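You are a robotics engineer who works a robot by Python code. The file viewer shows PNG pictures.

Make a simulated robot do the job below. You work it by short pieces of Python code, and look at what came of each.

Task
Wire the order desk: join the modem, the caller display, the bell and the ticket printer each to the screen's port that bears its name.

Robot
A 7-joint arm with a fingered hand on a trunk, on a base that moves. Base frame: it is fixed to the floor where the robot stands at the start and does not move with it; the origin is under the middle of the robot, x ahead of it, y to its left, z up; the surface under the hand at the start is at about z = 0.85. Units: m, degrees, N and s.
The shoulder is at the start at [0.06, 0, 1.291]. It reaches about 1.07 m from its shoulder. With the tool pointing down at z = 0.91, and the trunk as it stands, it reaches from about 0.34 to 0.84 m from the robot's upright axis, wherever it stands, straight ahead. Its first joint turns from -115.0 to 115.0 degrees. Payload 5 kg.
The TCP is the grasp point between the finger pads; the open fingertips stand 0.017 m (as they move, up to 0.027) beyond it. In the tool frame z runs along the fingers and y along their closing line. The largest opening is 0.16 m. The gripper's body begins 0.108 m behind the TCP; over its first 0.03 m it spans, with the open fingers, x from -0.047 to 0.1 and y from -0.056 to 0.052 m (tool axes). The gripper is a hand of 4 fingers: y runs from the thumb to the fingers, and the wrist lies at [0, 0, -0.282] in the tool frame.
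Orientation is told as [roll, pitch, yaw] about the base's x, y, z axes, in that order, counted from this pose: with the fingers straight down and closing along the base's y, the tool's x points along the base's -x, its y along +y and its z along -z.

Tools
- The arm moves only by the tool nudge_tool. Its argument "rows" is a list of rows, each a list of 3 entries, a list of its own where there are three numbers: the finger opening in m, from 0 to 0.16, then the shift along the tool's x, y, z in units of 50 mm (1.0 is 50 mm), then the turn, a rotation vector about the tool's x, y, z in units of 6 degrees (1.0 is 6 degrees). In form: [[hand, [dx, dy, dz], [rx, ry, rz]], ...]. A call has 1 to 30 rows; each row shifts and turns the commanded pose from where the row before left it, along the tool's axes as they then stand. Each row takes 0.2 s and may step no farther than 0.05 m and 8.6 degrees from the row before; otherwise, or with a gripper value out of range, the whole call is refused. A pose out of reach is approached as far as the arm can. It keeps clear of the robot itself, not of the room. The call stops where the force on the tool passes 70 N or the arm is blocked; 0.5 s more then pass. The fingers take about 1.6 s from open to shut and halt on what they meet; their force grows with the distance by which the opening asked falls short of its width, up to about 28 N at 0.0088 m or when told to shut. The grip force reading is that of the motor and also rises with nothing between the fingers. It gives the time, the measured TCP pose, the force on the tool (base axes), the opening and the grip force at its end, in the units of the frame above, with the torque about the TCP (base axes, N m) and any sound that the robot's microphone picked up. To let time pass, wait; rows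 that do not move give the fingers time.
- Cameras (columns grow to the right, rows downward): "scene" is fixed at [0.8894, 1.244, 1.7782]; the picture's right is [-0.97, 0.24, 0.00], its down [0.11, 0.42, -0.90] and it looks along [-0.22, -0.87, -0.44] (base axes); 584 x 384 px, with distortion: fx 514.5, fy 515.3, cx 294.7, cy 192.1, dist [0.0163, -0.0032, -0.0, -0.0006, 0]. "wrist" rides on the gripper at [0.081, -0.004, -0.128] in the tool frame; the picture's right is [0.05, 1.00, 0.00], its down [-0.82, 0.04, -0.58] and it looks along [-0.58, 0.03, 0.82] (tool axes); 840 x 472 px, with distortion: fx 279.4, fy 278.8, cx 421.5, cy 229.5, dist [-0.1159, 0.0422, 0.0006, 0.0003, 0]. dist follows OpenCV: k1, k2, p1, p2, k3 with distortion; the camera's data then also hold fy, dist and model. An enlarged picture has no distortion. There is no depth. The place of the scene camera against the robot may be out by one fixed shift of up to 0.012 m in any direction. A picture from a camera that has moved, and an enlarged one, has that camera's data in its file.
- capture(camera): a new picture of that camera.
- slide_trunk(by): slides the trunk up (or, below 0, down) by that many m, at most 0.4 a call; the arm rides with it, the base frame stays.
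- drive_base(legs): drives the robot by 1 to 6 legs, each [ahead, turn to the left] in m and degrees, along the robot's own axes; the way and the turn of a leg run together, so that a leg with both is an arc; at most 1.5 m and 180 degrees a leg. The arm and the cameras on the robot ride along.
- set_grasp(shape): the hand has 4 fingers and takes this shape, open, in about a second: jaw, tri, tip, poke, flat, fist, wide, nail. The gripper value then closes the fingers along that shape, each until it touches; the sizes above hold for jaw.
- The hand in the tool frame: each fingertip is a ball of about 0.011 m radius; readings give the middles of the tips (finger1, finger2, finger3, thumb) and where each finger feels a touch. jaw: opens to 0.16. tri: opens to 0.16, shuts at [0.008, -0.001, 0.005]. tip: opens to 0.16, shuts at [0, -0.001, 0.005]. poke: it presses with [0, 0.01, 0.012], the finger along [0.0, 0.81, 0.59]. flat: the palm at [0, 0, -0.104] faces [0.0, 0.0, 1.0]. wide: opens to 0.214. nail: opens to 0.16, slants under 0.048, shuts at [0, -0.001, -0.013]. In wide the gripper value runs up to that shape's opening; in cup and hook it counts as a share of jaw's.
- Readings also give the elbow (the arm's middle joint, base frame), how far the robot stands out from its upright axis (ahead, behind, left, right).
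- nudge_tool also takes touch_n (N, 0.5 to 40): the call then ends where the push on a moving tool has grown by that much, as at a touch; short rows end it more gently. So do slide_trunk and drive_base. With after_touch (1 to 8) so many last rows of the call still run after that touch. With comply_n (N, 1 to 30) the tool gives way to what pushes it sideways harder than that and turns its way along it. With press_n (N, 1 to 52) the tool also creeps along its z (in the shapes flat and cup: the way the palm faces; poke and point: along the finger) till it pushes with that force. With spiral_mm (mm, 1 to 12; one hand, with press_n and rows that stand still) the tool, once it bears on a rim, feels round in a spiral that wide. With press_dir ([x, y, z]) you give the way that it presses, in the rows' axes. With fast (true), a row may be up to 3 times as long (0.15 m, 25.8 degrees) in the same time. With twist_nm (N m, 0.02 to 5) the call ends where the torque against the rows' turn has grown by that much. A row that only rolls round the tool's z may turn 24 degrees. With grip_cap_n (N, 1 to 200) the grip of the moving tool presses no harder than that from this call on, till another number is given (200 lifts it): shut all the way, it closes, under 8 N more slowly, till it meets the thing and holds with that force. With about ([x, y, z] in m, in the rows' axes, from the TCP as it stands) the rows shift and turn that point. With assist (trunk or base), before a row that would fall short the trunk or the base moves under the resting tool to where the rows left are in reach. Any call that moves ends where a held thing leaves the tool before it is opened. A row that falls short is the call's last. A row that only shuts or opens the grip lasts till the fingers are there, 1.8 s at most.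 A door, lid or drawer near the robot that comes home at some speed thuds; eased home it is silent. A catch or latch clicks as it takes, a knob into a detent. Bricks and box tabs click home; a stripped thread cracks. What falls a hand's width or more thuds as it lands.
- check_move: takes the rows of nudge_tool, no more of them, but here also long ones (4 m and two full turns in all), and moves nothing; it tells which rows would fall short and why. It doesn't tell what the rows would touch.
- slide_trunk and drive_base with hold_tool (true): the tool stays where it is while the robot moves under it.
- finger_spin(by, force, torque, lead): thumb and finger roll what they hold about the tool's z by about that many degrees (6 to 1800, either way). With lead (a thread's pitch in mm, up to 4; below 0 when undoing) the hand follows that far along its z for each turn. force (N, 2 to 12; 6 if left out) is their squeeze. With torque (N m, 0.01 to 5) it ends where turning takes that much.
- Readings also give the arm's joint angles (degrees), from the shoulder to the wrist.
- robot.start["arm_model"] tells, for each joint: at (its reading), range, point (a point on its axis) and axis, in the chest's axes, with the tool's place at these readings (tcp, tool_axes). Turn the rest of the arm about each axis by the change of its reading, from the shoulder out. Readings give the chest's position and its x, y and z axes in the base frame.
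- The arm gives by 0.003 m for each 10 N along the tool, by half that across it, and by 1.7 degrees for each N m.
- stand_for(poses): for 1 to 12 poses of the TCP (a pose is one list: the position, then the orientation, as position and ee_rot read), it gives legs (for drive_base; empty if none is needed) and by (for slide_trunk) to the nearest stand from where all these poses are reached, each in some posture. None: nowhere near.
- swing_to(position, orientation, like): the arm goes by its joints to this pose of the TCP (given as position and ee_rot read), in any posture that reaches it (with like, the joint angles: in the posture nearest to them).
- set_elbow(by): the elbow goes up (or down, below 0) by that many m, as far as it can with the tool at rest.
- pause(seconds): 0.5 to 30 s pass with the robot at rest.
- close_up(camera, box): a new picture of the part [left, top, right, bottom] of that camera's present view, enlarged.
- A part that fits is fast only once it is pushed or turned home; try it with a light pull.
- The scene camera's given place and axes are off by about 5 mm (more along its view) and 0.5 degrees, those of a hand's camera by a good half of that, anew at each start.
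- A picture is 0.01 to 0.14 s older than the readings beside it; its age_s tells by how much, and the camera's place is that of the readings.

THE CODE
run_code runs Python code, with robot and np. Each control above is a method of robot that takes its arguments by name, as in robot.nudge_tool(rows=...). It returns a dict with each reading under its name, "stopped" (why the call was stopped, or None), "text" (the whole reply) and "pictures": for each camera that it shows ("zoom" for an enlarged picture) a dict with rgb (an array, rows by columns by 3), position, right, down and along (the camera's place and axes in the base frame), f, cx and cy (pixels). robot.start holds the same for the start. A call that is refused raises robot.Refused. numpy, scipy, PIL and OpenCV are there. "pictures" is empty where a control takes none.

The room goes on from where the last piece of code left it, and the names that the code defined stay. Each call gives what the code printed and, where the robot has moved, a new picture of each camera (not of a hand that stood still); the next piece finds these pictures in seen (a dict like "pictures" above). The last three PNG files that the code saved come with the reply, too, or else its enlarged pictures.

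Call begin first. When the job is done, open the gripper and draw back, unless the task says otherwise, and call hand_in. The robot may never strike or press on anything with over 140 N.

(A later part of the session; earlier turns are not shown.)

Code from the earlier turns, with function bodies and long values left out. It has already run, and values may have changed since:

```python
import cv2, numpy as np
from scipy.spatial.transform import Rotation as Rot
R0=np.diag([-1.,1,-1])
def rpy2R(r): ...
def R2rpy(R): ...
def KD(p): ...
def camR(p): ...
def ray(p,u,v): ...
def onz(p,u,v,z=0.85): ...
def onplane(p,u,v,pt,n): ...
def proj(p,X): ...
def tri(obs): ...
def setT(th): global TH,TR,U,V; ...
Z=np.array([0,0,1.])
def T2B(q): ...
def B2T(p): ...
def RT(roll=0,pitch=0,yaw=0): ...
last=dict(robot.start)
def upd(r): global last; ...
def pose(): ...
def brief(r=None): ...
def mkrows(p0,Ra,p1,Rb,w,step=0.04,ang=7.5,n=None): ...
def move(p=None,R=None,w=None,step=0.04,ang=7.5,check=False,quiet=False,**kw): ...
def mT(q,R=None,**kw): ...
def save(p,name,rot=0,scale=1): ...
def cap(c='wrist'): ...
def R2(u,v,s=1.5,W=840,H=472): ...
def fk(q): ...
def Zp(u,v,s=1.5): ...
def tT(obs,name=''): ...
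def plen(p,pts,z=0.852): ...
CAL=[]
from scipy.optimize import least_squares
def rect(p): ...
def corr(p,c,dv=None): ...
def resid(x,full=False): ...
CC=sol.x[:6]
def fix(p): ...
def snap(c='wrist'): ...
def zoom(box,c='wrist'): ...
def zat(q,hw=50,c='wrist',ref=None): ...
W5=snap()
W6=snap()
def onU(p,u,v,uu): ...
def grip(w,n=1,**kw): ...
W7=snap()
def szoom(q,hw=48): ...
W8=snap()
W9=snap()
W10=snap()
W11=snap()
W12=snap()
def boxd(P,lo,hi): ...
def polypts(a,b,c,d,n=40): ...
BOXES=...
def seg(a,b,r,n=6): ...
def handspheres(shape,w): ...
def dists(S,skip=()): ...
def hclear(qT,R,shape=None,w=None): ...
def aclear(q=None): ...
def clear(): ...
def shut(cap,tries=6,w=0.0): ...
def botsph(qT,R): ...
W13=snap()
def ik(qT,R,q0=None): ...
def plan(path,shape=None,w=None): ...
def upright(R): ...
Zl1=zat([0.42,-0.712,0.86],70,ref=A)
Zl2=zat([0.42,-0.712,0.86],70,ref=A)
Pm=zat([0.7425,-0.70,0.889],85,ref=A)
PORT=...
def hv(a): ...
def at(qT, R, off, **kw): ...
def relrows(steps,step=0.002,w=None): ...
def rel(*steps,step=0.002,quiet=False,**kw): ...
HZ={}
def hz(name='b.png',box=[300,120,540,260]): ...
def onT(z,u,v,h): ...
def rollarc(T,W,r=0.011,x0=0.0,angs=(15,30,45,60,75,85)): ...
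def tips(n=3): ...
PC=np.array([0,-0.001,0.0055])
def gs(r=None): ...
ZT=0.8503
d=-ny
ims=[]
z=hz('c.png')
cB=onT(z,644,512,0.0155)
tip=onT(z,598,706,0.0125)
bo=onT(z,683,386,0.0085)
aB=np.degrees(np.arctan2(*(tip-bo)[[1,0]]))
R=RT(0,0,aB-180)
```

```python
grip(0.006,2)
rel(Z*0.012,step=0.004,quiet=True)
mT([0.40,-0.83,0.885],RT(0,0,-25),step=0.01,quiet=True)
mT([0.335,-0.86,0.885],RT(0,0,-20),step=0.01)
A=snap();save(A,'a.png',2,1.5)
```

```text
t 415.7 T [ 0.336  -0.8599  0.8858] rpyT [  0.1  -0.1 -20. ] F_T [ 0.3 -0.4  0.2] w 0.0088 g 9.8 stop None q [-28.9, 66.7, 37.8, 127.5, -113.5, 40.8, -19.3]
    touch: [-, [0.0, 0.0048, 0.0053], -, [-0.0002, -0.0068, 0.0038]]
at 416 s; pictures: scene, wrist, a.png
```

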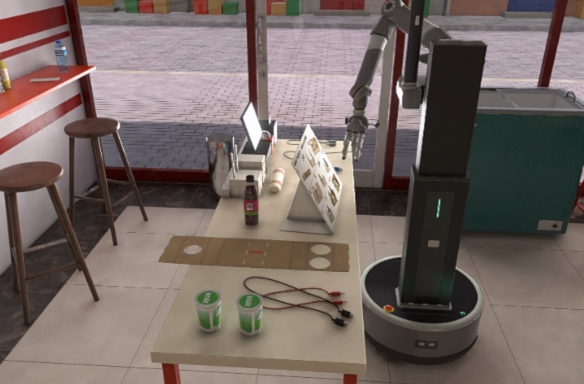

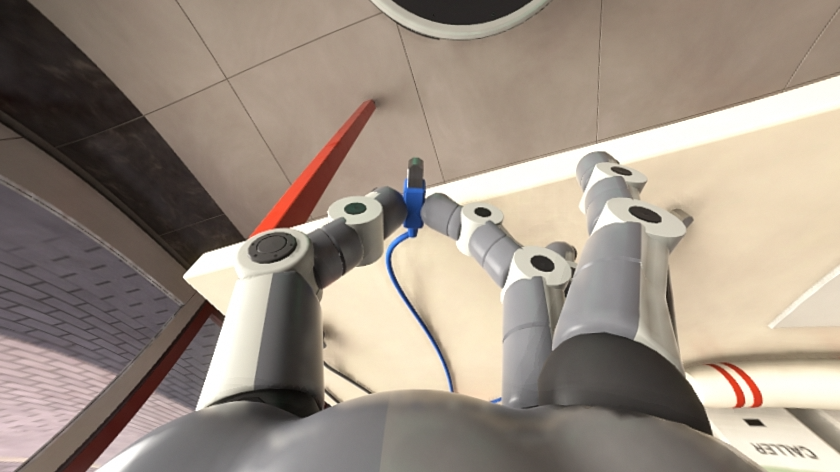

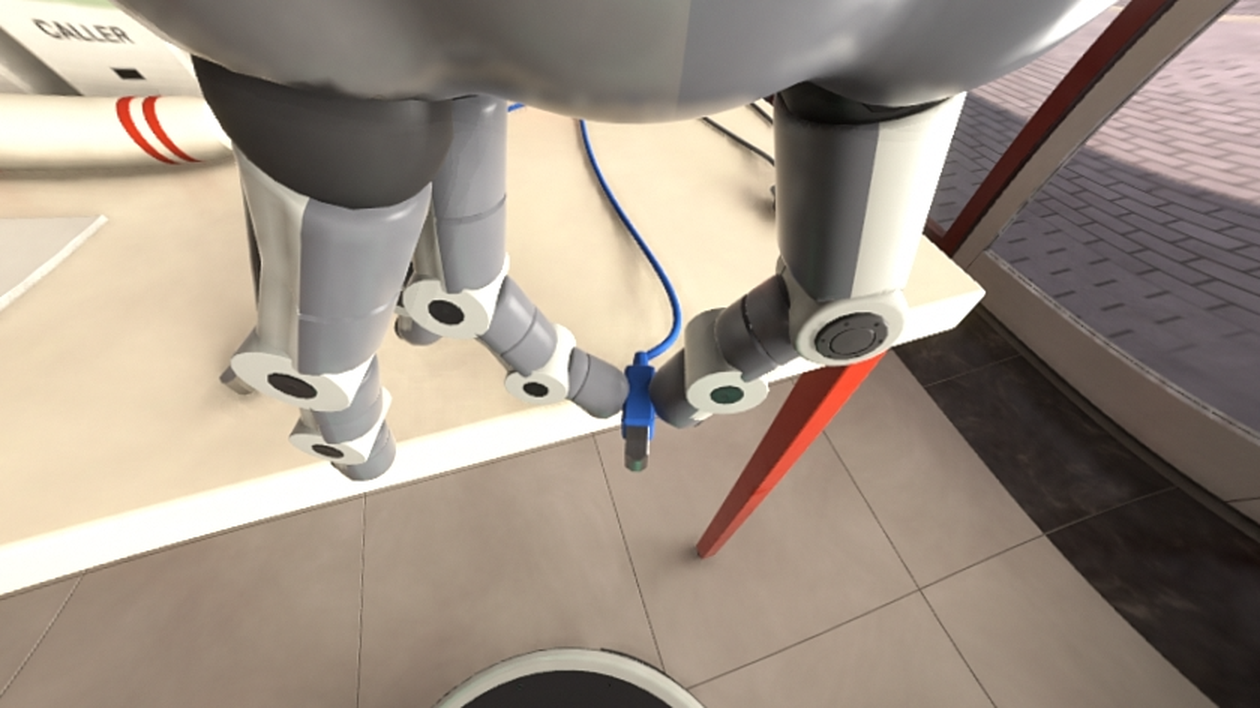

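```python
print([B2T(onz(A,*R2(*uv),ZT)).round(4).tolist() for uv in[(0,548),(480,425),(984,291),(925,233)]])
mT([0.327,-0.86,0.870],RT(0,0,-20),step=0.004)
grip(0.012,3);grip(0.018,3);gs();grip(0.04,3)
robot.pause(seconds=1.5)
A=snap();save(A,'a.png',2,1.5);z=hz('b.png')
s=szoom([0.33,-0.86,0.85],30);save(s,'c.png',0,1.5)
```

```text
[[0.357, -0.6202, 0.8503], [0.3569, -0.7963, 0.8503], [0.3583, -1.0863, 0.8503], [0.4142, -1.0899, 0.8503]]
t 417.0 T [ 0.3256 -0.8598  0.8703] rpyT [  0.1  -0.1 -20. ] F_T [-0.7  0.4 -1. ] w 0.0089 g 10.0 stop None q [-28.9, 68.6, 36.3, 127.5, -117.5, 40.7, -16.7]
    touch: [-, [-0.0003, 0.0046, 0.0052], -, [0.0002, -0.0075, 0.0042]]
t 419.1 cmd 0.018 w 0.018 g 0.0 [[0.1205, -0.0113], [0.0186, 0.0063], [0.1203, -0.0102], [-0.0214, 0.004]]
at 422 s; pictures: scene, wrist, a.png, b.png, c.png
```

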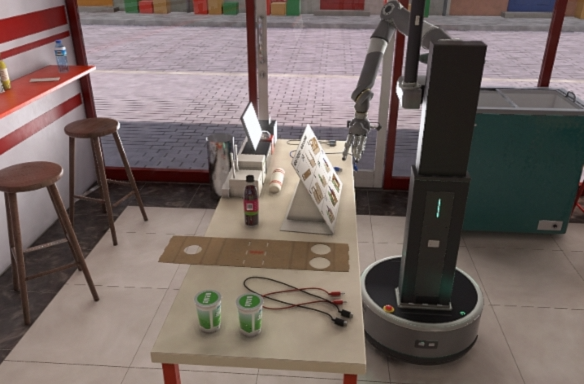

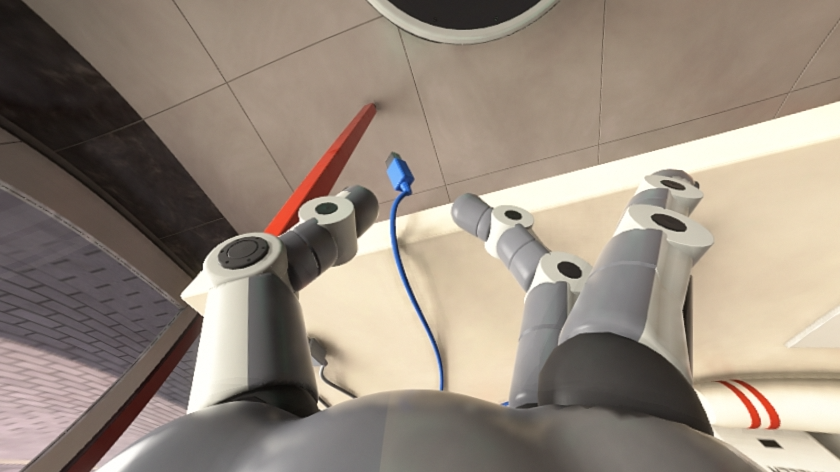

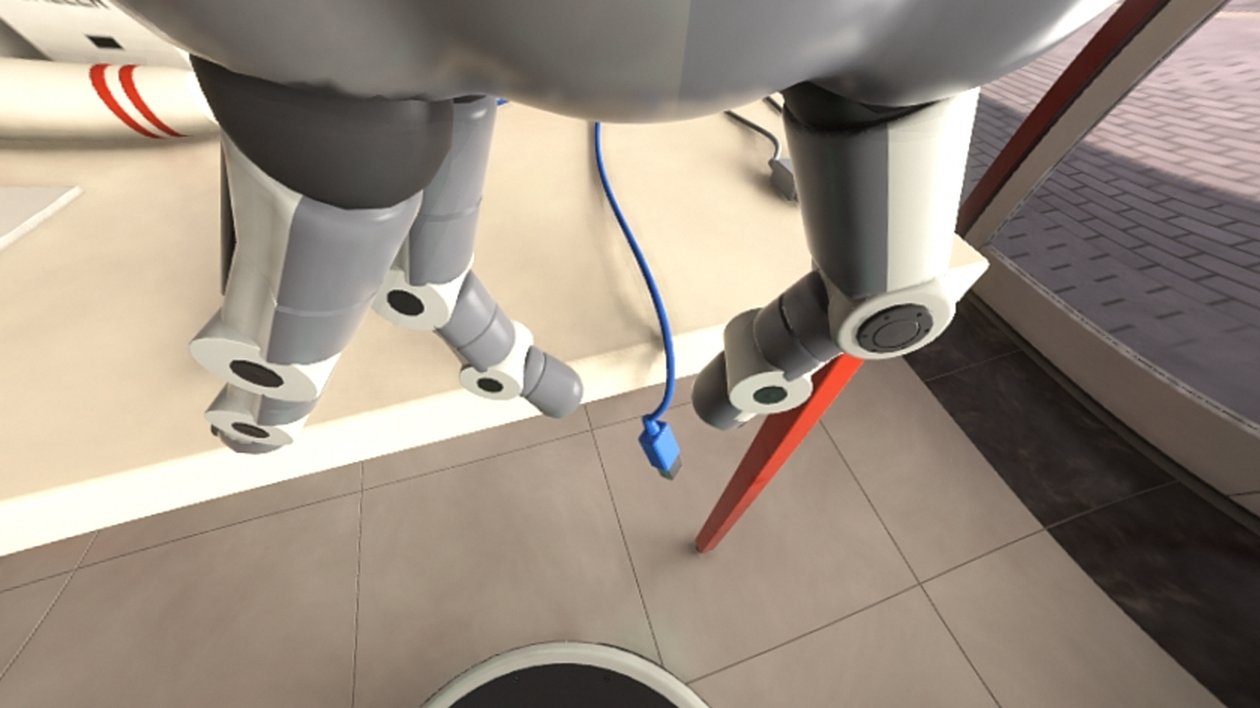

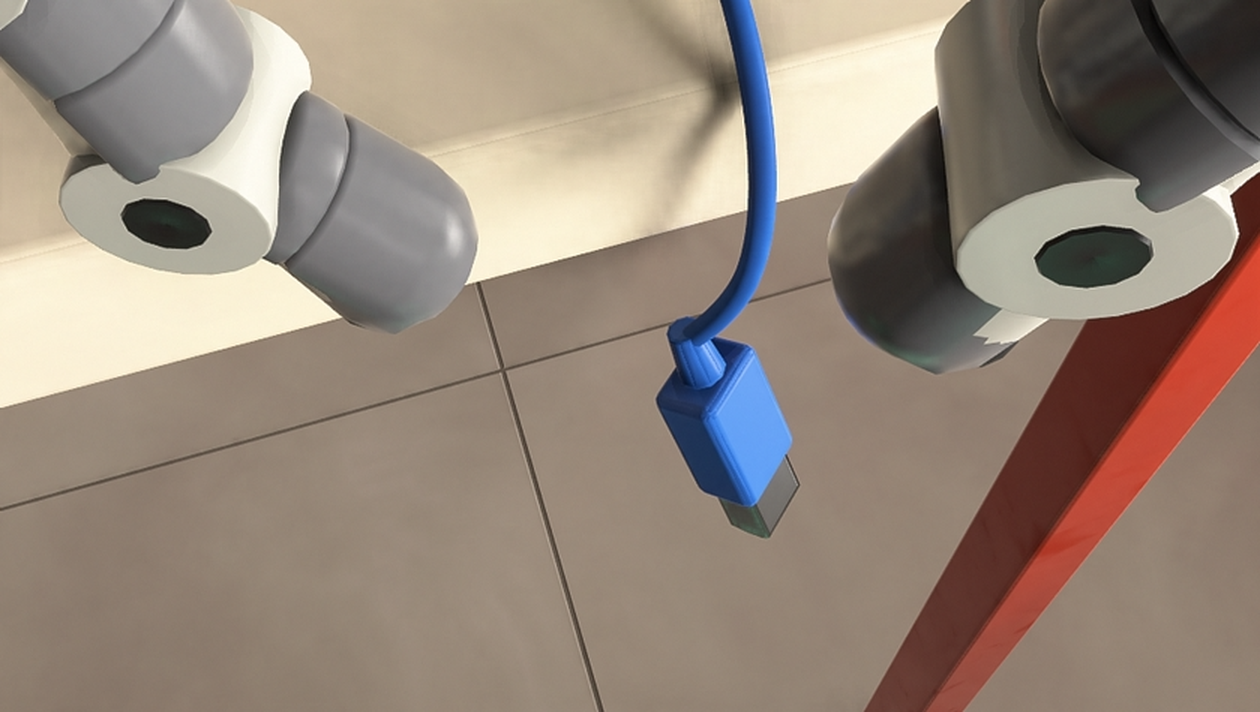

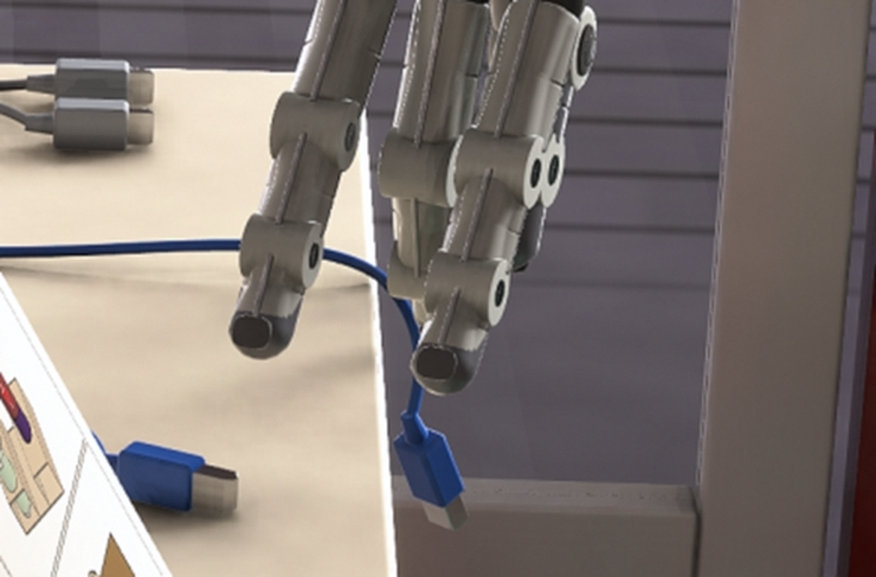

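```python
def bluec(z):
    im=z['rgb'].astype(int);m=(im[...,2]-im[...,0]>60);m2=cv2.erode(m.astype(np.uint8),np.ones((25,25)));ys,xs=np.nonzero(m2);return xs.mean(),ys.mean(),len(xs)
print(bluec(z))
for i in range(2):
    robot.pause(seconds=1.0);z=zoom([300,120,540,260]);print(bluec(z))
```

```text
(np.float64(346.24357838795396), np.float64(197.92471213463241), 1129)
(np.float64(347.2381716118685), np.float64(199.6158781074579), 1247)
(np.float64(347.1904761904762), np.float64(199.7320419693301), 1239)
at 424 s; pictures: scene, wrist, 449_zoom.png, 451_zoom.png
```

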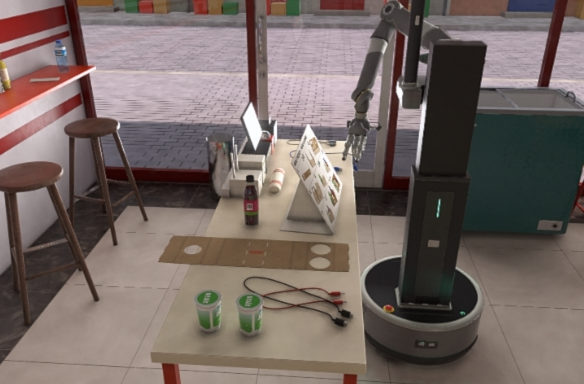

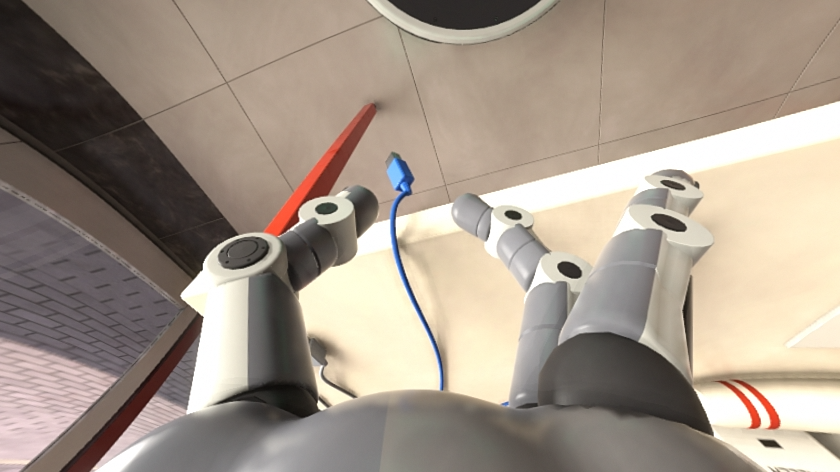

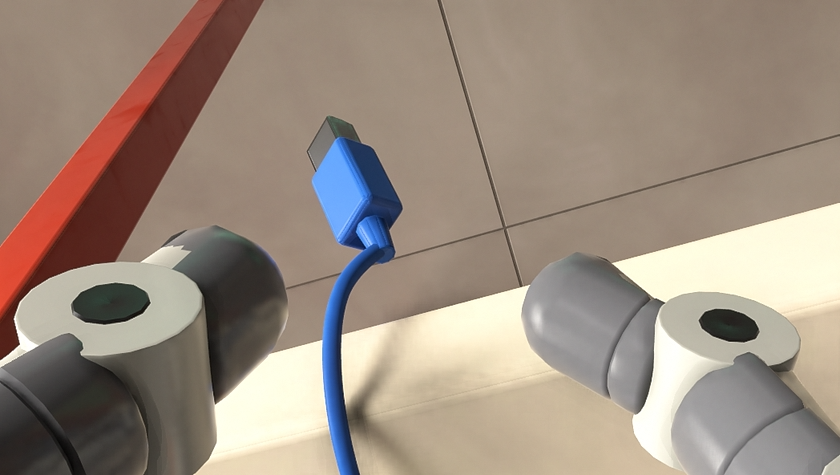

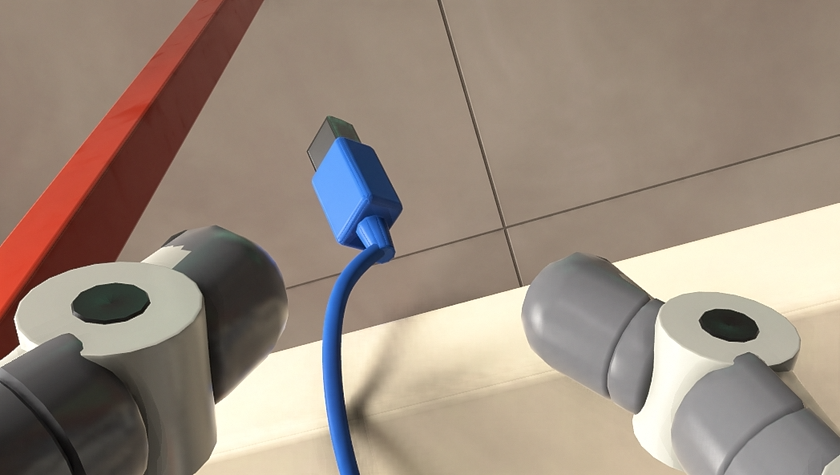

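```python
from scipy.ndimage import map_coordinates
BOXES['table']=([0.357,-1.088,0.818],[0.89,0.5,0.85])
DIM={'rj':dict(L=26,W=15.5,T=11.5,r=1.5,bl=13.7,bw=11.7,bt=8,cl=1.8,cw=2.3,kl=10,k0=8,k1=5),
     'usb':dict(L=26,W=16,T=10.5,r=1.5,bl=9.5,bw=12,bt=4.5,cl=1.6,cw=1.5,kl=10,k0=8,k1=5),
     'jack':dict(L=26,W=12,T=12,r=0.5,bl=14,bw=3.5,bt=3.5,cl=1.5,cw=0.8,kl=10,k0=7,k1=4.5,round=1)}
_ang=np.linspace(0,2*np.pi,24,endpoint=False)
_oct=np.array([v for v in [(a,b,c) for a in(0,.5,1) for b in(0,.5,1) for c in(0,.5,1)] if max(v)==1]);_oct/=np.linalg.norm(_oct,axis=1)[:,None]
def ring(x,d): return np.c_[np.full(24,x),d/2*np.cos(_ang),d/2*np.sin(_ang)]
def rect4(x,w,t): return np.array([[x,a*w/2,b*t/2] for a,b in[(1,1),(1,-1),(-1,-1),(-1,1)]])
def parts(D):
    h=D['L']/2
    if D.get('round'):
        body=np.vstack([ring(-h,D['W']),ring(h,D['W'])]);blade=np.vstack([ring(h,D['bw']),ring(h+D['bl']-D['cl'],D['bw']),ring(h+D['bl'],D['bw']-2*D['cw'])])
    else:
        c=np.array([h,D['W']/2,D['T']/2])-D['r']
        body=np.vstack([(c+_oct*D['r'])*s for s in[(a,b,e) for a in(1,-1) for b in(1,-1) for e in(1,-1)]])
        blade=np.vstack([rect4(h,D['bw'],D['bt']),rect4(h+D['bl']-D['cl'],D['bw'],D['bt']),rect4(h+D['bl'],D['bw']-2*D['cw'],D['bt']-2*D['cw'])])
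    boot=np.vstack([ring(-h,D['k0']),ring(-h-D['kl'],D['k1'])])
    return [body/1000,blade/1000,boot/1000]
def occl(img):
    # finger spheres in base frame for the picture's hand state
    if 'hand' not in img: return None
    return img['hand']
def handnow():
    t=np.array(last['fingertips']);p,R=pose();S=[]
    for c,dj,r in[(t[3],[0,-0.017,-0.026],0.0125),(t[1],[0,0.0165,-0.0185],0.0115)]:
        S+=seg(c,c+dj,r,4)+[np.r_[c+dj+[s,0,0],0.0135] for s in(-0.008,0.008)]
    S=np.array(S);S[:,:3]=p+S[:,:3]@R.T;return S
def samples(img,D,X,Rp,sp=5):
    P=parts(D);cam=np.array(img['position']);cl=Rp.T@(cam-X);h=D['L']/2000
    uv=[proj(img,X+v@Rp.T) for v in P];H=[cv2.convexHull(u.astype(np.float32),returnPoints=False)[:,0] for u in uv]
    poly=[u[i].astype(np.float32) for u,i in zip(uv,H)];out=[]
    for k in range(3):
        cen=poly[k].mean(0);occ={0:[j for j,f in((1,cl[0]>h),(2,cl[0]<-h)) if f],1:[0] if cl[0]<h else [],2:[0] if cl[0]>-h else []}[k]
        acc=0
        for i,j in zip(H[k],np.roll(H[k],-1)):
            e=uv[k][j]-uv[k][i];l=np.linalg.norm(e)
            if l<1e-6: continue
            n=np.array([e[1],-e[0]])/l
            if n@(uv[k][i]-cen)<0:n=-n
            s=(sp-acc%sp)%sp
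            while s<l:
                t=s/l;pt=uv[k][i]+e*t;s+=sp
                if any(cv2.pointPolygonTest(poly[o],(float(pt[0]),float(pt[1])),True)>-3 for o in occ): continue
                out.append((k,i,j,t,*pt,*n))
            acc+=l
    out=np.array(out);hs=occl(img)
    if hs is not None:
        Q=X+mpts(P,out)@Rp.T;d=Q-cam;dist=np.linalg.norm(d,axis=1);d/=dist[:,None];ok=np.ones(len(out),bool)
        for s in hs:
            t=d@(s[:3]-cam);perp=np.linalg.norm(cam+d*t[:,None]-s[:3],axis=1);ok&=~((perp<s[3])&(t-s[3]<dist))
        out=out[ok]
    Hh,Ww=img['rgb'].shape[:2];return out[(out[:,4]>12)&(out[:,4]<Ww-12)&(out[:,5]>12)&(out[:,5]<Hh-12)]
def mpts(P,S):
    off=np.cumsum([0]+[len(v) for v in P]);A=np.vstack(P);o=off[S[:,0].astype(int)]
    return A[o+S[:,1].astype(int)]*(1-S[:,3:4])+A[o+S[:,2].astype(int)]*S[:,3:4]
def search(img,S,rad):
    if 'fl' not in img: img['fl']=cv2.GaussianBlur(np.sqrt(img['rgb'].astype(np.float32))*16,(0,0),0.9)
    ts=np.arange(-rad-1,rad+1.01,0.5);xy=S[:,None,4:6]+ts[None,:,None]*S[:,None,6:8]
    v=np.stack([map_coordinates(img['fl'][...,c],[xy[...,1],xy[...,0]],order=1,mode='nearest') for c in range(3)],-1)
    g=np.linalg.norm(v[:,4:]-v[:,:-4],axis=2);ts=ts[2:-2];gw=g*np.exp(-0.5*(ts/(rad*0.7))**2)
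    k=gw.argmax(1).clip(1,len(ts)-2);i=np.arange(len(S))
    for _ in range(3):
        k=np.where(g[i,(k+1).clip(0,len(ts)-1)]>g[i,k],k+1,np.where(g[i,k-1]>g[i,k],k-1,k)).clip(1,len(ts)-2)
    a,b,c=g[i,k-1],g[i,k],g[i,k+1];dd=np.clip(0.5*(a-c)/(a-2*b+c-1e-6),-1,1)
    return S[:,4:6]+(ts[k]+dd*0.5)[:,None]*S[:,6:8],np.clip((b-4)/16,0,1)
def fitplug(imgs,D,X,Rp,free=(),rads=(12,8,5,3,3),vsig=0.0007,verbose=True):
    D=dict(D);nv=len(imgs);dv=np.zeros((nv,3))
    for rad in rads:
        obs=[]
        for im,d in zip(imgs,dv):
            S=samples(im,D,X+d,Rp);t,w=search(im,S,rad);obs.append((S,t,w))
        def f(x):
            D2=dict(D);D2.update({k:D[k]+x[6+3*nv+i] for i,k in enumerate(free)});P=parts(D2)
            R2_=Rp@Rot.from_rotvec(x[3:6]*0.02).as_matrix();out=[];d2=dv+x[6:6+3*nv].reshape(-1,3)/1000
            for im,d,(S,t,w) in zip(imgs,d2,obs):
                e=((proj(im,X+x[:3]/1000+d+mpts(P,S)@R2_.T)-t)*S[:,6:8]).sum(1);s=max(0.7,rad/5)
                out.append(w*np.sign(e)*np.sqrt(np.log1p((e/s)**2)))
            return np.concatenate(out+[(d2/vsig).ravel()*2,x[6+3*nv:]*0.5,x[:6]*0.05])
        s=least_squares(f,np.zeros(6+3*nv+len(free)),diff_step=None,max_nfev=25);x=s.x
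        X=X+x[:3]/1000;Rp=Rp@Rot.from_rotvec(x[3:6]*0.02).as_matrix();dv=dv+x[6:6+3*nv].reshape(-1,3)/1000
        D.update({k:D[k]+x[6+3*nv+i] for i,k in enumerate(free)})
    if verbose:
        J=s.jac;sd=np.sqrt(np.diag(np.linalg.pinv(J.T@J)))
        print('fit T',B2T(X),'axis',B2T(Rp[:,0]).round(3),'wide',B2T(Rp[:,1]).round(3),'n',[int(o[2].sum()) for o in obs],'rms %.2f'%np.sqrt((s.fun**2).mean()),'sd deg',(sd[3:6]*1.146).round(1),'dv',(dv*1000).round(1).tolist())
    return X,Rp,D,dv
def overlay(img,D,X,Rp,name=None,crop=True,sc=2.0):
    im=cv2.resize(img['rgb'],None,fx=sc,fy=sc,interpolation=cv2.INTER_CUBIC);S=samples(img,D,X,Rp)
    for s in S: cv2.circle(im,(int((s[4]+.5)*sc),int((s[5]+.5)*sc)),1,(0,255,0) if s[0]!=1 else (255,0,255),-1)
    if crop:
        c=((S[:,4:6].mean(0))*sc).astype(int);h=330;pad=cv2.copyMakeBorder(im,h,h,h,h,cv2.BORDER_CONSTANT);im=pad[c[1]:c[1]+2*h,c[0]:c[0]+2*h]
    im=np.rot90(im,2)
    if name: save(im,name)
    return im
def plugR(ax,wide):
    ax=np.array(ax,float);ax/=np.linalg.norm(ax);w=np.array(wide,float);w-=ax*(w@ax);w/=np.linalg.norm(w);return TR@np.array([ax,w,np.cross(ax,w)]).T
X,Rp,D,dv=fitplug([Zl1,Zl2],DIM['rj'],T2B([0.4275,-0.694,0.859]),plugR(hv(152.7)[0],Z),free=('L','W','T','r','bl','bw','bt','cl','cw','kl','k0','k1'))
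print({k:round(v,2) for k,v in D.items()})
X2,Rp2,D2,dv2=fitplug([Zl1,Zl2],DIM['rj'],T2B([0.409,-0.7294,0.859]),plugR(hv(152.7)[0],Z),free=('L','W','T','r','bl','bw','bt','cl','cw','kl','k0','k1'))
print({k:round(v,2) for k,v in D2.items()})
save(np.hstack([overlay(Zl1,D,X+dv[0],Rp),overlay(Zl2,D,X+dv[1],Rp)]),'a.png')
```

```text
fit T [ 0.4274 -0.6939  0.8594] axis [-0.884  0.468  0.001] wide [ 0.001 -0.     1.   ] n [205, 172] rms 0.53 sd deg [0.1 0.  0.2] dv [[-0.3, -0.1, 0.1], [0.3, 0.1, -0.1]]
{'L': np.float64(26.08), 'W': np.float64(15.95), 'T': np.float64(12.11), 'r': np.float64(2.19), 'bl': np.float64(13.05), 'bw': np.float64(13.84), 'bt': np.float64(7.66), 'cl': np.float64(2.34), 'cw': np.float64(2.14), 'kl': np.float64(9.87), 'k0': np.float64(7.86), 'k1': np.float64(5.32)}
fit T [ 0.4088 -0.7292  0.8597] axis [-0.884  0.467 -0.001] wide [0.003 0.008 1.   ] n [186, 168] rms 0.55 sd deg [0.2 0.  0.2] dv [[-0.2, -0.0, 0.1], [0.2, 0.0, -0.1]]
{'L': np.float64(26.05), 'W': np.float64(15.78), 'T': np.float64(12.09), 'r': np.float64(2.19), 'bl': np.float64(13.12), 'bw': np.float64(12.57), 'bt': np.float64(7.82), 'cl': np.float64(2.37), 'cw': np.float64(1.99), 'kl': np.float64(9.88), 'k0': np.float64(7.45), 'k1': np.float64(5.19)}
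at 424 s; pictures: a.png
```

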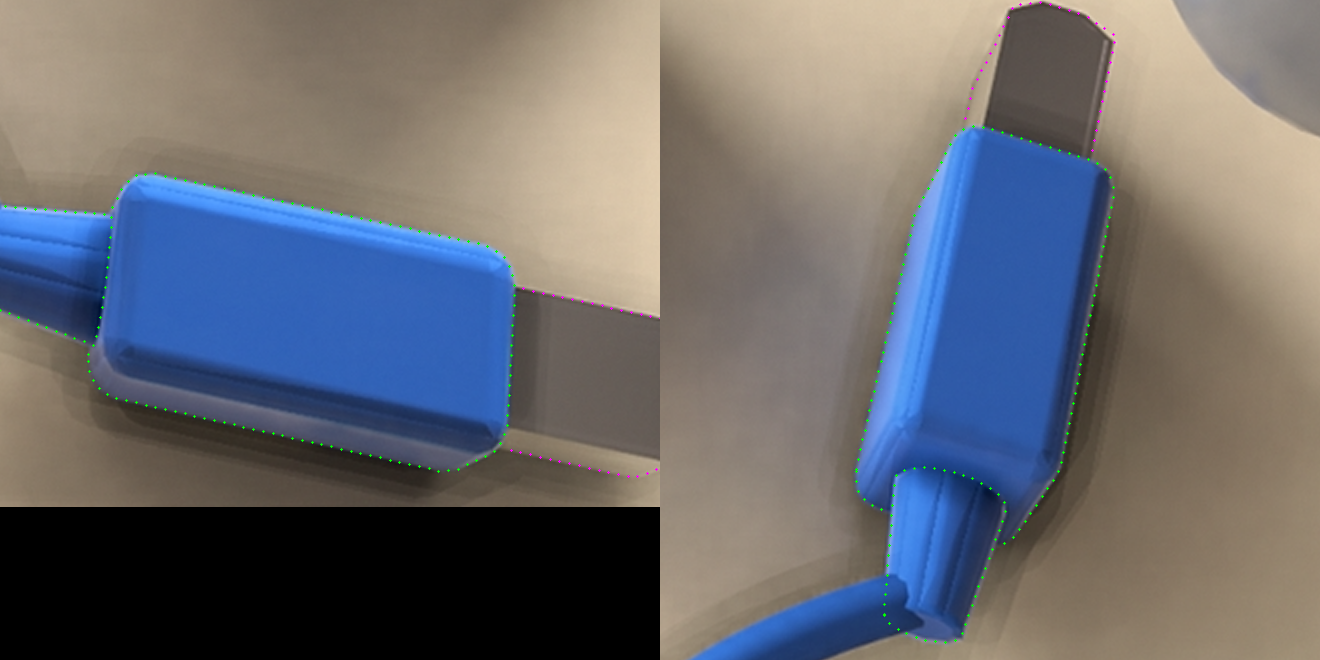

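```python
DIM['rj']=dict(L=26,W=16,T=12,r=2.2,bl=13,bw=11.8,bt=7.8,cl=2.3,cw=2.1,kl=10,k0=7.7,k1=5.2)
_z0=zoom
def zoom(box,c='wrist'):
    p=_z0(box,c)
    if c=='wrist': p['hand']=handnow()
    return p
def initfit(obs,X0,R0_):
    def f(x):
        Rr=R0_@Rot.from_rotvec(x[3:]).as_matrix()
        return np.concatenate([proj(im,x[:3]+Rr@np.array(m)/1000)[0]-Zp(*uv) for im,m,uv in obs])
    s=least_squares(f,np.r_[X0,0,0,0]);print('init rms',np.sqrt((s.fun**2).mean()).round(1));return s.x[:3],R0_@Rot.from_rotvec(s.x[3:]).as_matrix()
v1=HZ['b'] if False else zoom([300,120,540,260])
X,Rp=initfit([(v1,(-23,0,0),(684,328)),(v1,(-12.4,-7.4,5.4),(752,349)),(v1,(-12.4,7.4,5.4),(712,418)),(v1,(-12.4,7.4,-5.4),(657,399)),(v1,(12.4,7.4,5.4),(752,503)),(v1,(12.4,-7.4,5.4),(792,441)),(v1,(23.7,5.9,3.9),(765,537)),(v1,(23.7,-5.9,3.9),(799,486))],T2B([0.33,-0.86,0.79]),plugR([-0.4,0,-0.9],[-0.6,0.7,0.2]))
X,Rp,_,dv=fitplug([v1],DIM['rj'],X,Rp)
rel(Z*0.04,step=0.01,quiet=True)
mT([0.31,-0.88,0.90],RT(0,0,-85),step=0.02);clear()
v2=zat(B2T(X),60)
X,Rp,_,dv=fitplug([v1,v2],DIM['rj'],X,Rp,rads=(25,15,8,5,3,3))
save(np.hstack([overlay(v,DIM['rj'],X+d_,Rp) for v,d_ in zip([v1,v2],dv)]),'a.png')
```

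```text
init rms 2.8
fit T [ 0.3379 -0.8779  0.7848] axis [-0.874  0.016  0.485] wide [-0.396  0.553 -0.733] n [76] rms 0.93 sd deg [0.9 0.4 0.5] dv [[-0.0, 0.0, 0.0]]
t 427.6 T [ 0.311  -0.8817  0.9008] rpyT [ -0.6  -0.1 -85.2] F_T [-0.2 -0.7  0.4] w 0.0393 g 0.1 stop None q [-15.4, 71.0, 46.3, 130.6, -118.0, 52.9, 34.9]
hand {'table': 0.036, 'sign': 0.2805, 'bell': 0.2943, 'printer': 0.2988} arm {'table': 0.2704, 'sign': 0.3419, 'printer': 0.4239, 'dome': 0.4263} [ 0.123 -1.076  1.468]
fit T [ 0.3346 -0.8769  0.7918] axis [-0.85   0.026  0.526] wide [-0.409  0.598 -0.689] n [75, 58] rms 0.78 sd deg [0.6 0.3 0.3] dv [[0.5, 0.1, -0.0], [-0.5, -0.1, 0.0]]
at 428 s; pictures: scene, wrist, a.png
```

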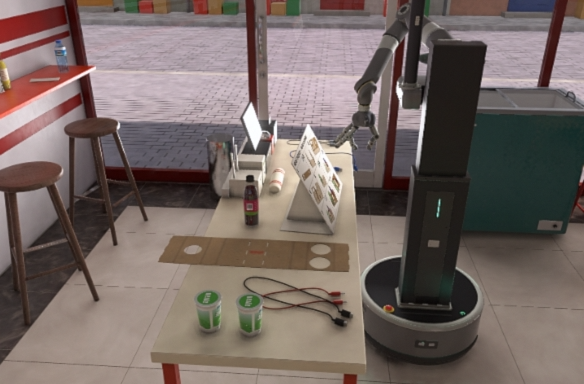

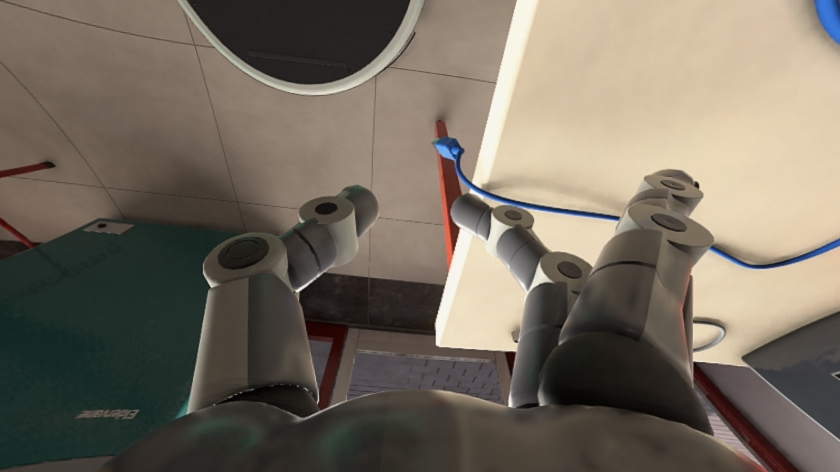

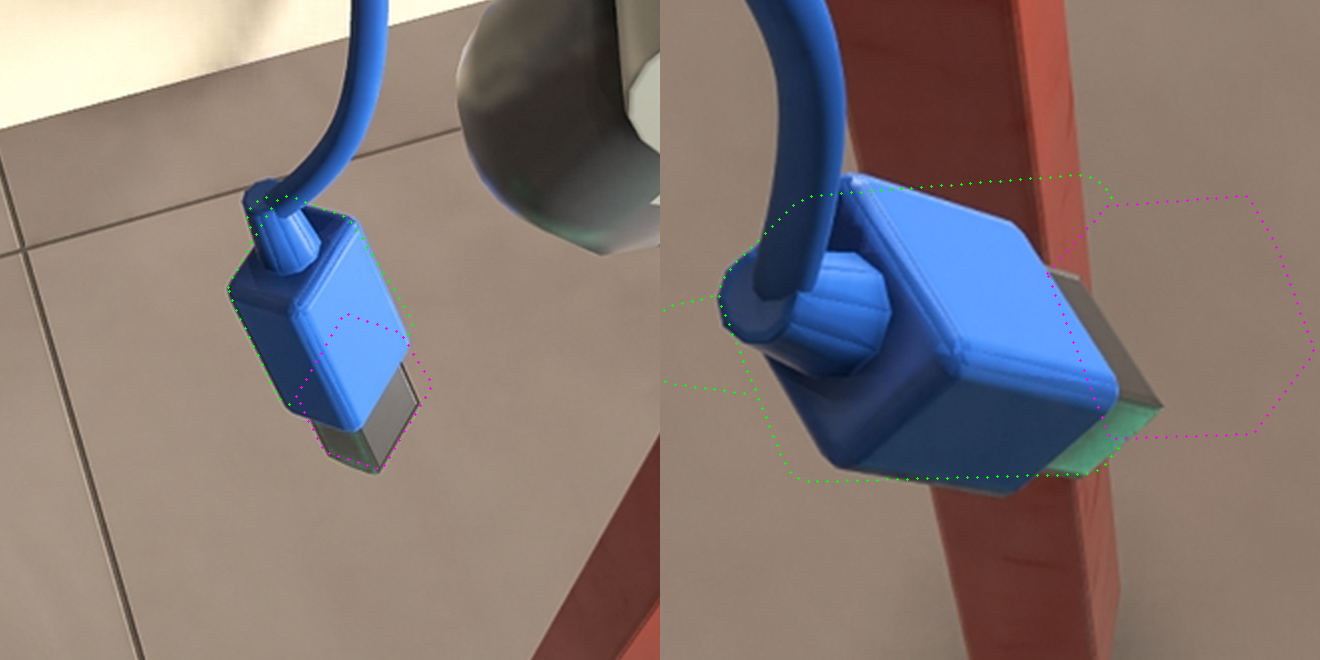

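```python
kp=[(v1,(-23,0,0),(684,328)),(v1,(-12.4,-7.4,5.4),(752,349)),(v1,(-12.4,7.4,5.4),(712,418)),(v1,(-12.4,7.4,-5.4),(657,399)),(v1,(12.4,7.4,5.4),(752,503)),(v1,(12.4,-7.4,5.4),(792,441)),(v1,(23.7,5.9,3.9),(765,537)),(v1,(23.7,-5.9,3.9),(799,486))]
kp=[(a,(m[0],m[1],-m[2]),c) for a,m,c in kp]
X,Rp=initfit(kp,T2B([0.33,-0.86,0.79]),plugR([-0.4,0,-0.9],[-0.6,0.7,0.2]))
X,Rp,_,dv=fitplug([v1],DIM['rj'],X,Rp)
X,Rp,_,dv=fitplug([v1,v2],DIM['rj'],X,Rp,rads=(25,15,8,5,3,3))
save(np.hstack([overlay(v,DIM['rj'],X+d_,Rp) for v,d_ in zip([v1,v2],dv)]),'a.png')
```

```text
init rms 1.2
fit T [ 0.3354 -0.8778  0.7868] axis [-0.353 -0.25  -0.902] wide [-0.652  0.757  0.046] n [98] rms 0.38 sd deg [0.6 0.2 0.2] dv [[-0.0, 0.0, -0.0]]
fit T [ 0.3353 -0.8777  0.7879] axis [-0.347 -0.248 -0.904] wide [-0.653  0.757  0.042] n [98, 160] rms 0.52 sd deg [0.2 0.1 0.1] dv [[-0.2, 0.2, -0.2], [0.2, -0.2, 0.2]]
at 428 s; pictures: a.png
```

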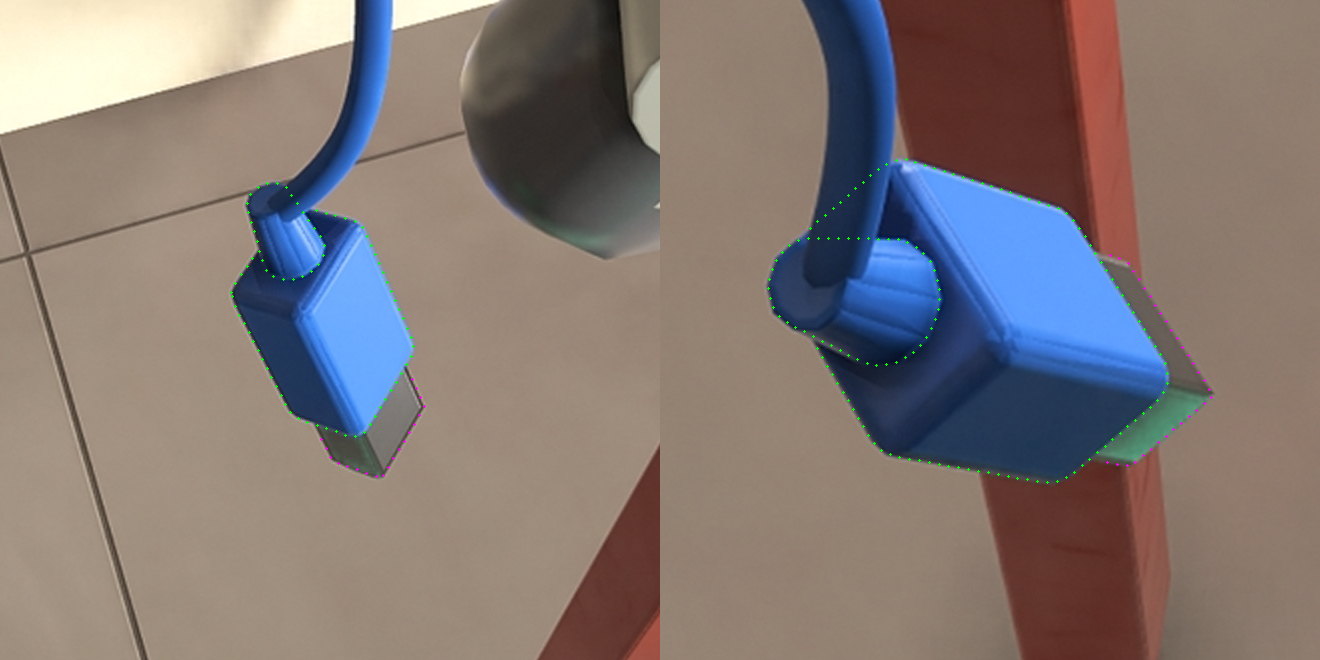

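```python
BOXES['leg']=([0.375,-1.07,0.0],[0.41,-1.035,0.82])
def handspheres(shape,w):
    S=[]
    for x in(-0.015,0.015):
        for y in(-0.022,0.02):
            for z in(-0.135,-0.16): S.append([x,y,z,0.034])
    S+=seg([0,0,-0.18],[0,0,-0.25],0.04)+[[0.087,-0.004,-0.135,0.024],[0.06,-0.004,-0.14,0.012],[-0.05,0,-0.15,0.02]]
    d=(w-0.016)/2
    th=np.array([[0,-0.020-d,0.0044],[0,-0.037-d,-0.022],[0,-0.063-d*.55,-0.059],[0,-0.046,-0.113]])
    fi=np.array([[0,0.018+d,0.0065],[0,0.0345+d,-0.012],[0,0.05+d*.55,-0.053],[0,0.03,-0.113]])
    ch=[th,fi]
    S+=[[s,th[0,1]-0.0035,0.0175,0.002] for s in(-0.005,0.005)]+[[s,fi[0,1],0.0175,0.002] for s in(-0.005,0.005)]
    for x in(-0.03,0.03):
        if shape=='jaw': ch.append(fi+[x,0,0])
        else:
            if shape!='held': ch.append([[x,0.124,-0.014],[x,0.10,-0.035],[x,0.07,-0.068],[x,0.03,-0.113]])
            if shape!='free': ch.append([[x,0.095,0.004],[x,0.081,-0.023],[x,0.061,-0.062],[x,0.03,-0.113]])
    for c in ch:
        S+=seg(c[0],c[1],0.0108,4)+[np.r_[c[1],0.0135]]+seg(c[1],c[2],0.012,4)+[np.r_[c[2],0.0155]]+seg(c[2],c[3],0.014,5)
    return np.array(S,float)
def Rrel(flip,th,psi):
    # tool orientation in a frame with x=plug axis, y=left, z=up
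    R=Rot.from_euler('y',-th,degrees=True).as_matrix()@R0
    if flip: R=R@Rot.from_euler('z',180,degrees=True).as_matrix();psi=-psi
    return Rot.from_euler('z',psi,degrees=True).as_matrix()@R
def graspfor(X,Rp,flip,th,psi,s=-0.007):
    R=Rp@Rrel(flip,th,psi);return B2T(X+Rp@[s,0,0]-R@PC),R
if (Rp[:,2]@(-U))<0: Rp=Rp@np.diag([1,-1,-1])
print(B2T(Rp[:,2]))
for flip in(0,1):
  for th_ in(0,10,20,30):
    for psi in(0,10):
        q,R=graspfor(X,Rp,flip,th_,psi)
        qi,Ri=graspfor(T2B(np.array(PORT['smodem' if flip else 'modem'])-[0.013,0,0]),TR,flip,th_,psi)
        print(flip,th_,psi,'hang',list(hclear(q,R,'tip',0.028).items())[:2],'port',list(hclear(qi,Ri,'held',0.014).items())[:3])
```

```text
[-0.6737 -0.6049  0.4245]
0 0 0 hang [('table', -0.0135), ('leg', 0.0344)] port [('modem', 0.007), ('caller', 0.0091), ('wrap', 0.0112)]
0 0 10 hang [('table', -0.0135), ('leg', 0.0374)] port [('modem', 0.0009), ('caller', 0.002), ('wrap', 0.0141)]
0 10 0 hang [('table', -0.0135), ('leg', 0.0324)] port [('modem', 0.0095), ('wrap', 0.011), ('caller', 0.019)]
0 10 10 hang [('table', -0.0135), ('leg', 0.0359)] port [('modem', 0.0056), ('caller', 0.0088), ('wrap', 0.0139)]
0 20 0 hang [('table', -0.0135), ('leg', 0.031)] port [('modem', 0.0094), ('wrap', 0.0108), ('table', 0.0193)]
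0 20 10 hang [('table', -0.0135), ('leg', 0.0351)] port [('modem', 0.0061), ('wrap', 0.0137), ('caller', 0.0178)]
0 30 0 hang [('table', -0.0135), ('leg', 0.0304)] port [('sign', -0.0088), ('modem', 0.0082), ('wrap', 0.0101)]
0 30 10 hang [('table', -0.0135), ('leg', 0.0351)] port [('sign', -0.0053), ('modem', 0.0046), ('wrap', 0.0136)]
1 0 0 hang [('table', 0.0038), ('leg', 0.0647)] port [('panel', -0.0198), ('screen', -0.0135), ('table', 0.025)]
1 0 10 hang [('table', 0.0109), ('leg', 0.0653)] port [('panel', -0.0186), ('screen', -0.0083), ('table', 0.025)]
1 10 0 hang [('table', -0.0008), ('leg', 0.0662)] port [('screen', -0.0135), ('panel', 0.0086), ('table', 0.0243)]
1 10 10 hang [('table', 0.0034), ('leg', 0.064)] port [('screen', -0.003), ('panel', 0.009), ('table', 0.0243)]
1 20 0 hang [('table', -0.0057), ('leg', 0.0695)] port [('screen', -0.0114), ('table', 0.0193), ('panel', 0.0374)]
1 20 10 hang [('table', -0.0035), ('leg', 0.0641)] port [('screen', -0.0009), ('table', 0.0193), ('caller', 0.0364)]
1 30 0 hang [('table', -0.0124), ('leg', 0.0743)] port [('screen', -0.0108), ('table', 0.0145), ('wrap', 0.0435)]
1 30 10 hang [('table', -0.0113), ('leg', 0.0662)] port [('screen', 0.0015), ('table', 0.0145), ('caller', 0.0418)]
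at 428 s; pictures: none, as the robot has not moved
```

```python
L=[(p['tcp'],p.get('raw',p)) for p in CAL+[W5,W6,W7,W8,W9,W10,W11,W12,W13,Zl1,Zl2,Pm,v1,v2,A,z]]
cp=np.array([t[1].T@(np.array(p['position'])-t[0]) for t,p in L]);cr=Rot.from_matrix([t[1].T@camR(p) for t,p in L])
print(cp.mean(0),cp.std(0),np.degrees((cr.mean().inv()*cr).as_rotvec()).std(0))
CP=np.array([0.0812,-0.0040,-0.1277])*0.4+cp.mean(0)*0.6;CR=cr.mean().as_matrix()
CPt=CP+CR@CC[:3];CRt=CR@Rot.from_rotvec(CC[3:]).as_matrix();print(CPt)
def intool(img):
    q=dict(img);q['position']=CPt;q['right'],q['down'],q['along']=CRt.T
    if 'hand' in img:
        p,R=img['tcp'];h=img['hand'].copy();h[:,:3]=(h[:,:3]-p)@R;q['hand']=h
    return q
PC=np.array([0,0,0.005])
_Rr=Rrel
def Rrel(flip,th,psi): return _Rr(flip,th,psi)@Rot.from_euler('x',-3.5,degrees=True).as_matrix()
qg,Rg=graspfor(X,Rp,1,12,12);print(qg,R2rpy(TR.T@Rg),hclear(qg,Rg,'tip',0.028))
qi,Ri=graspfor(T2B(np.array(PORT['smodem'])-[0.013,0,0]),TR,1,12,12);print(hclear(qi,Ri,'held',0.014))
zt=TR.T@Rg[:,2]
p,R=pose()
path=[([0.28,-0.90,0.95],RT(0,0,-30)),(qg-zt*0.1,Rg),(qg,Rg),(qg-zt*0.05+[0,0,0.08],Rg),([0.33,-0.88,0.97],RT(0,12,20)),([0.42,-0.85,0.98],RT(0,12,-60)),([0.52,-0.8,0.98],RT(0,12,-130)),([0.62,-0.72,0.95],Ri),(qi,Ri)]
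plan(path,'tip',0.028)
```

```text
[ 0.0817 -0.0046 -0.1273] [0.0008 0.0009 0.0007] [0.0935 0.0859 0.1087]
[ 0.0825 -0.001  -0.1288]
[ 0.3351 -0.8791  0.7971] [ 24.5198 -50.2158  19.1192] {'table': -0.0018, 'leg': 0.0604, 'sign': 0.2627, 'bell': 0.3814}
{'screen': 0.0014, 'panel': 0.0126, 'table': 0.0224, 'caller': 0.0271}
[ 0.28 -0.9   0.95] err 0.0 [ -14.   57.   44.  137. -108.   41.  -21.] H {'table': 0.0853, 'leg': 0.1856, 'sign': 0.254, 'wrap': 0.3516} A {'table': 0.3244, 'leg': 0.3786, 'sign': 0.3899, 'printer': 0.4731}
[ 0.283 -0.941  0.855] err 0.0 [   2.   81.   21.  104. -140.  -45.  -39.] H {'table': 0.0425, 'leg': 0.0832, 'sign': 0.3445, 'printer': 0.4281} A {'table': 0.2158, 'leg': 0.2505, 'printer': 0.5474, 'sign': 0.5667}
[ 0.335 -0.879  0.797] err 0.0 [  -3.   92.   24.  101. -140.  -35.  -45.] H {'table': -0.0018, 'leg': 0.0604, 'sign': 0.2627, 'bell': 0.3814} A {'table': 0.1379, 'leg': 0.1699, 'printer': 0.4902, 'sign': 0.4977}
[ 0.309 -0.91   0.906] err 0.0 [   2.   75.   25.  113. -139.  -39.  -39.] H {'table': 0.0401, 'leg': 0.1084, 'sign': 0.316, 'bell': 0.4017} A {'table': 0.2298, 'leg': 0.2646, 'printer': 0.5267, 'bell': 0.5536}
[ 0.33 -0.88  0.97] err 0.0 [-33.  54.  41. 125. -84.  52. -85.] H {'table': 0.1011, 'leg': 0.1846, 'sign': 0.235, 'dome': 0.3548} A {'sign': 0.3071, 'table': 0.3305, 'leg': 0.3952, 'dome': 0.3999}
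[ 0.42 -0.85  0.98] err 0.0 [-34.  57.  42. 113. -59.  47. -28.] H {'table': 0.1091, 'screen': 0.1966, 'bell': 0.2006, 'dome': 0.2015} A {'sign': 0.3224, 'table': 0.3405, 'printer': 0.3533, 'panel': 0.3574}
[ 0.52 -0.8   0.98] err 0.0 [-56.  50.  24. 110. -28.  22.  36.] H {'table': 0.1091, 'dome': 0.1137, 'bell': 0.1205, 'screen': 0.1238} A {'sign': 0.2651, 'panel': 0.323, 'dome': 0.3365, 'table': 0.3405}
[ 0.62 -0.72  0.95] err 0.0 [-100.   57.   -9.   95.   -3.   21.  101.] H {'table': 0.0781, 'sign': 0.0923, 'wrap': 0.0946, 'screen': 0.1059} A {'sign': 0.1109, 'panel': 0.2337, 'caller': 0.2703, 'screen': 0.2795}
[ 0.721 -0.701  0.894] err 0.0 [-100.   74.   -9.   65.   -6.   36.   98.] H {'screen': 0.0014, 'panel': 0.0126, 'table': 0.022, 'caller': 0.0234} A {'sign': 0.1067, 'panel': 0.1193, 'caller': 0.1733, 'screen': 0.1864}
at 428 s; pictures: none, as the robot has not moved
```

```python
def go(path,**kw):
    for q,R in path:
        r=mT(q,R,**kw);clear()
        if r['stopped'] or 'short' in r['text']: print('HALT');return False
    return True
qg,Rg=graspfor(X,Rp,1,11,12);zt=TR.T@Rg[:,2]
ok=go([([0.27,-0.93,0.94],RT(0,0,-30)),(qg-zt*0.13+[0,0,0.03],Rg),(qg-zt*0.05,Rg)],step=0.02,ang=5,w=0.032)
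v3=zat(B2T(X),80)
X3,Rp3,_,dv=fitplug([v3],DIM['rj'],X,Rp,rads=(25,15,8,5,3,3))
overlay(v3,DIM['rj'],X3,Rp3,'a.png')
```

```text
t 430.4 T [ 0.2687 -0.9291  0.9386] rpyT [  0.2  -0.2 -29.7] F_T [ 0.6 -0.   0.4] w 0.031 g 0.1 stop None q [-13.7, 55.8, 38.5, 135.3, -106.7, 35.9, -23.4]
hand {'table': 0.0756, 'leg': 0.1706, 'sign': 0.2821, 'wrap': 0.3748} arm {'table': 0.3171, 'leg': 0.3641, 'sign': 0.4163, 'printer': 0.4773} [ 0.099 -1.044  1.56 ]
t 434.0 T [ 0.2644 -0.959   0.9016] rpyT [ 24.8 -51.1  18.3] F_T [-0.  -1.3 -0.3] w 0.031 g 0.1 stop None q [5.4, 75.9, 21.4, 106.7, -140.8, -49.1, -36.6]
hand {'table': 0.0701, 'leg': 0.1162, 'sign': 0.3771, 'printer': 0.4452} arm {'table': 0.2619, 'leg': 0.2977, 'sign': 0.5688, 'printer': 0.5768} [-0.027 -1.105  1.43 ]
t 435.7 T [ 0.3078 -0.9113  0.8245] rpyT [ 25.1 -51.3  18.7] F_T [ 0.1  1.  -0.1] w 0.031 g 0.0 stop None q [-1.2, 87.8, 21.1, 100.5, -137.4, -42.0, -43.7]
hand {'table': 0.0178, 'leg': 0.0558, 'sign': 0.3046, 'bell': 0.4036} arm {'table': 0.1743, 'leg': 0.207, 'printer': 0.5201, 'bell': 0.5435} [ 0.017 -1.11   1.352]
fit T [ 0.3358 -0.877   0.7876] axis [-0.31  -0.201 -0.929] wide [ 0.676 -0.734 -0.067] n [194] rms 0.78 sd deg [0.5 0.3 0.1] dv [[-0.0, 0.0, 0.0]]
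at 436 s; pictures: scene, wrist, a.png
```

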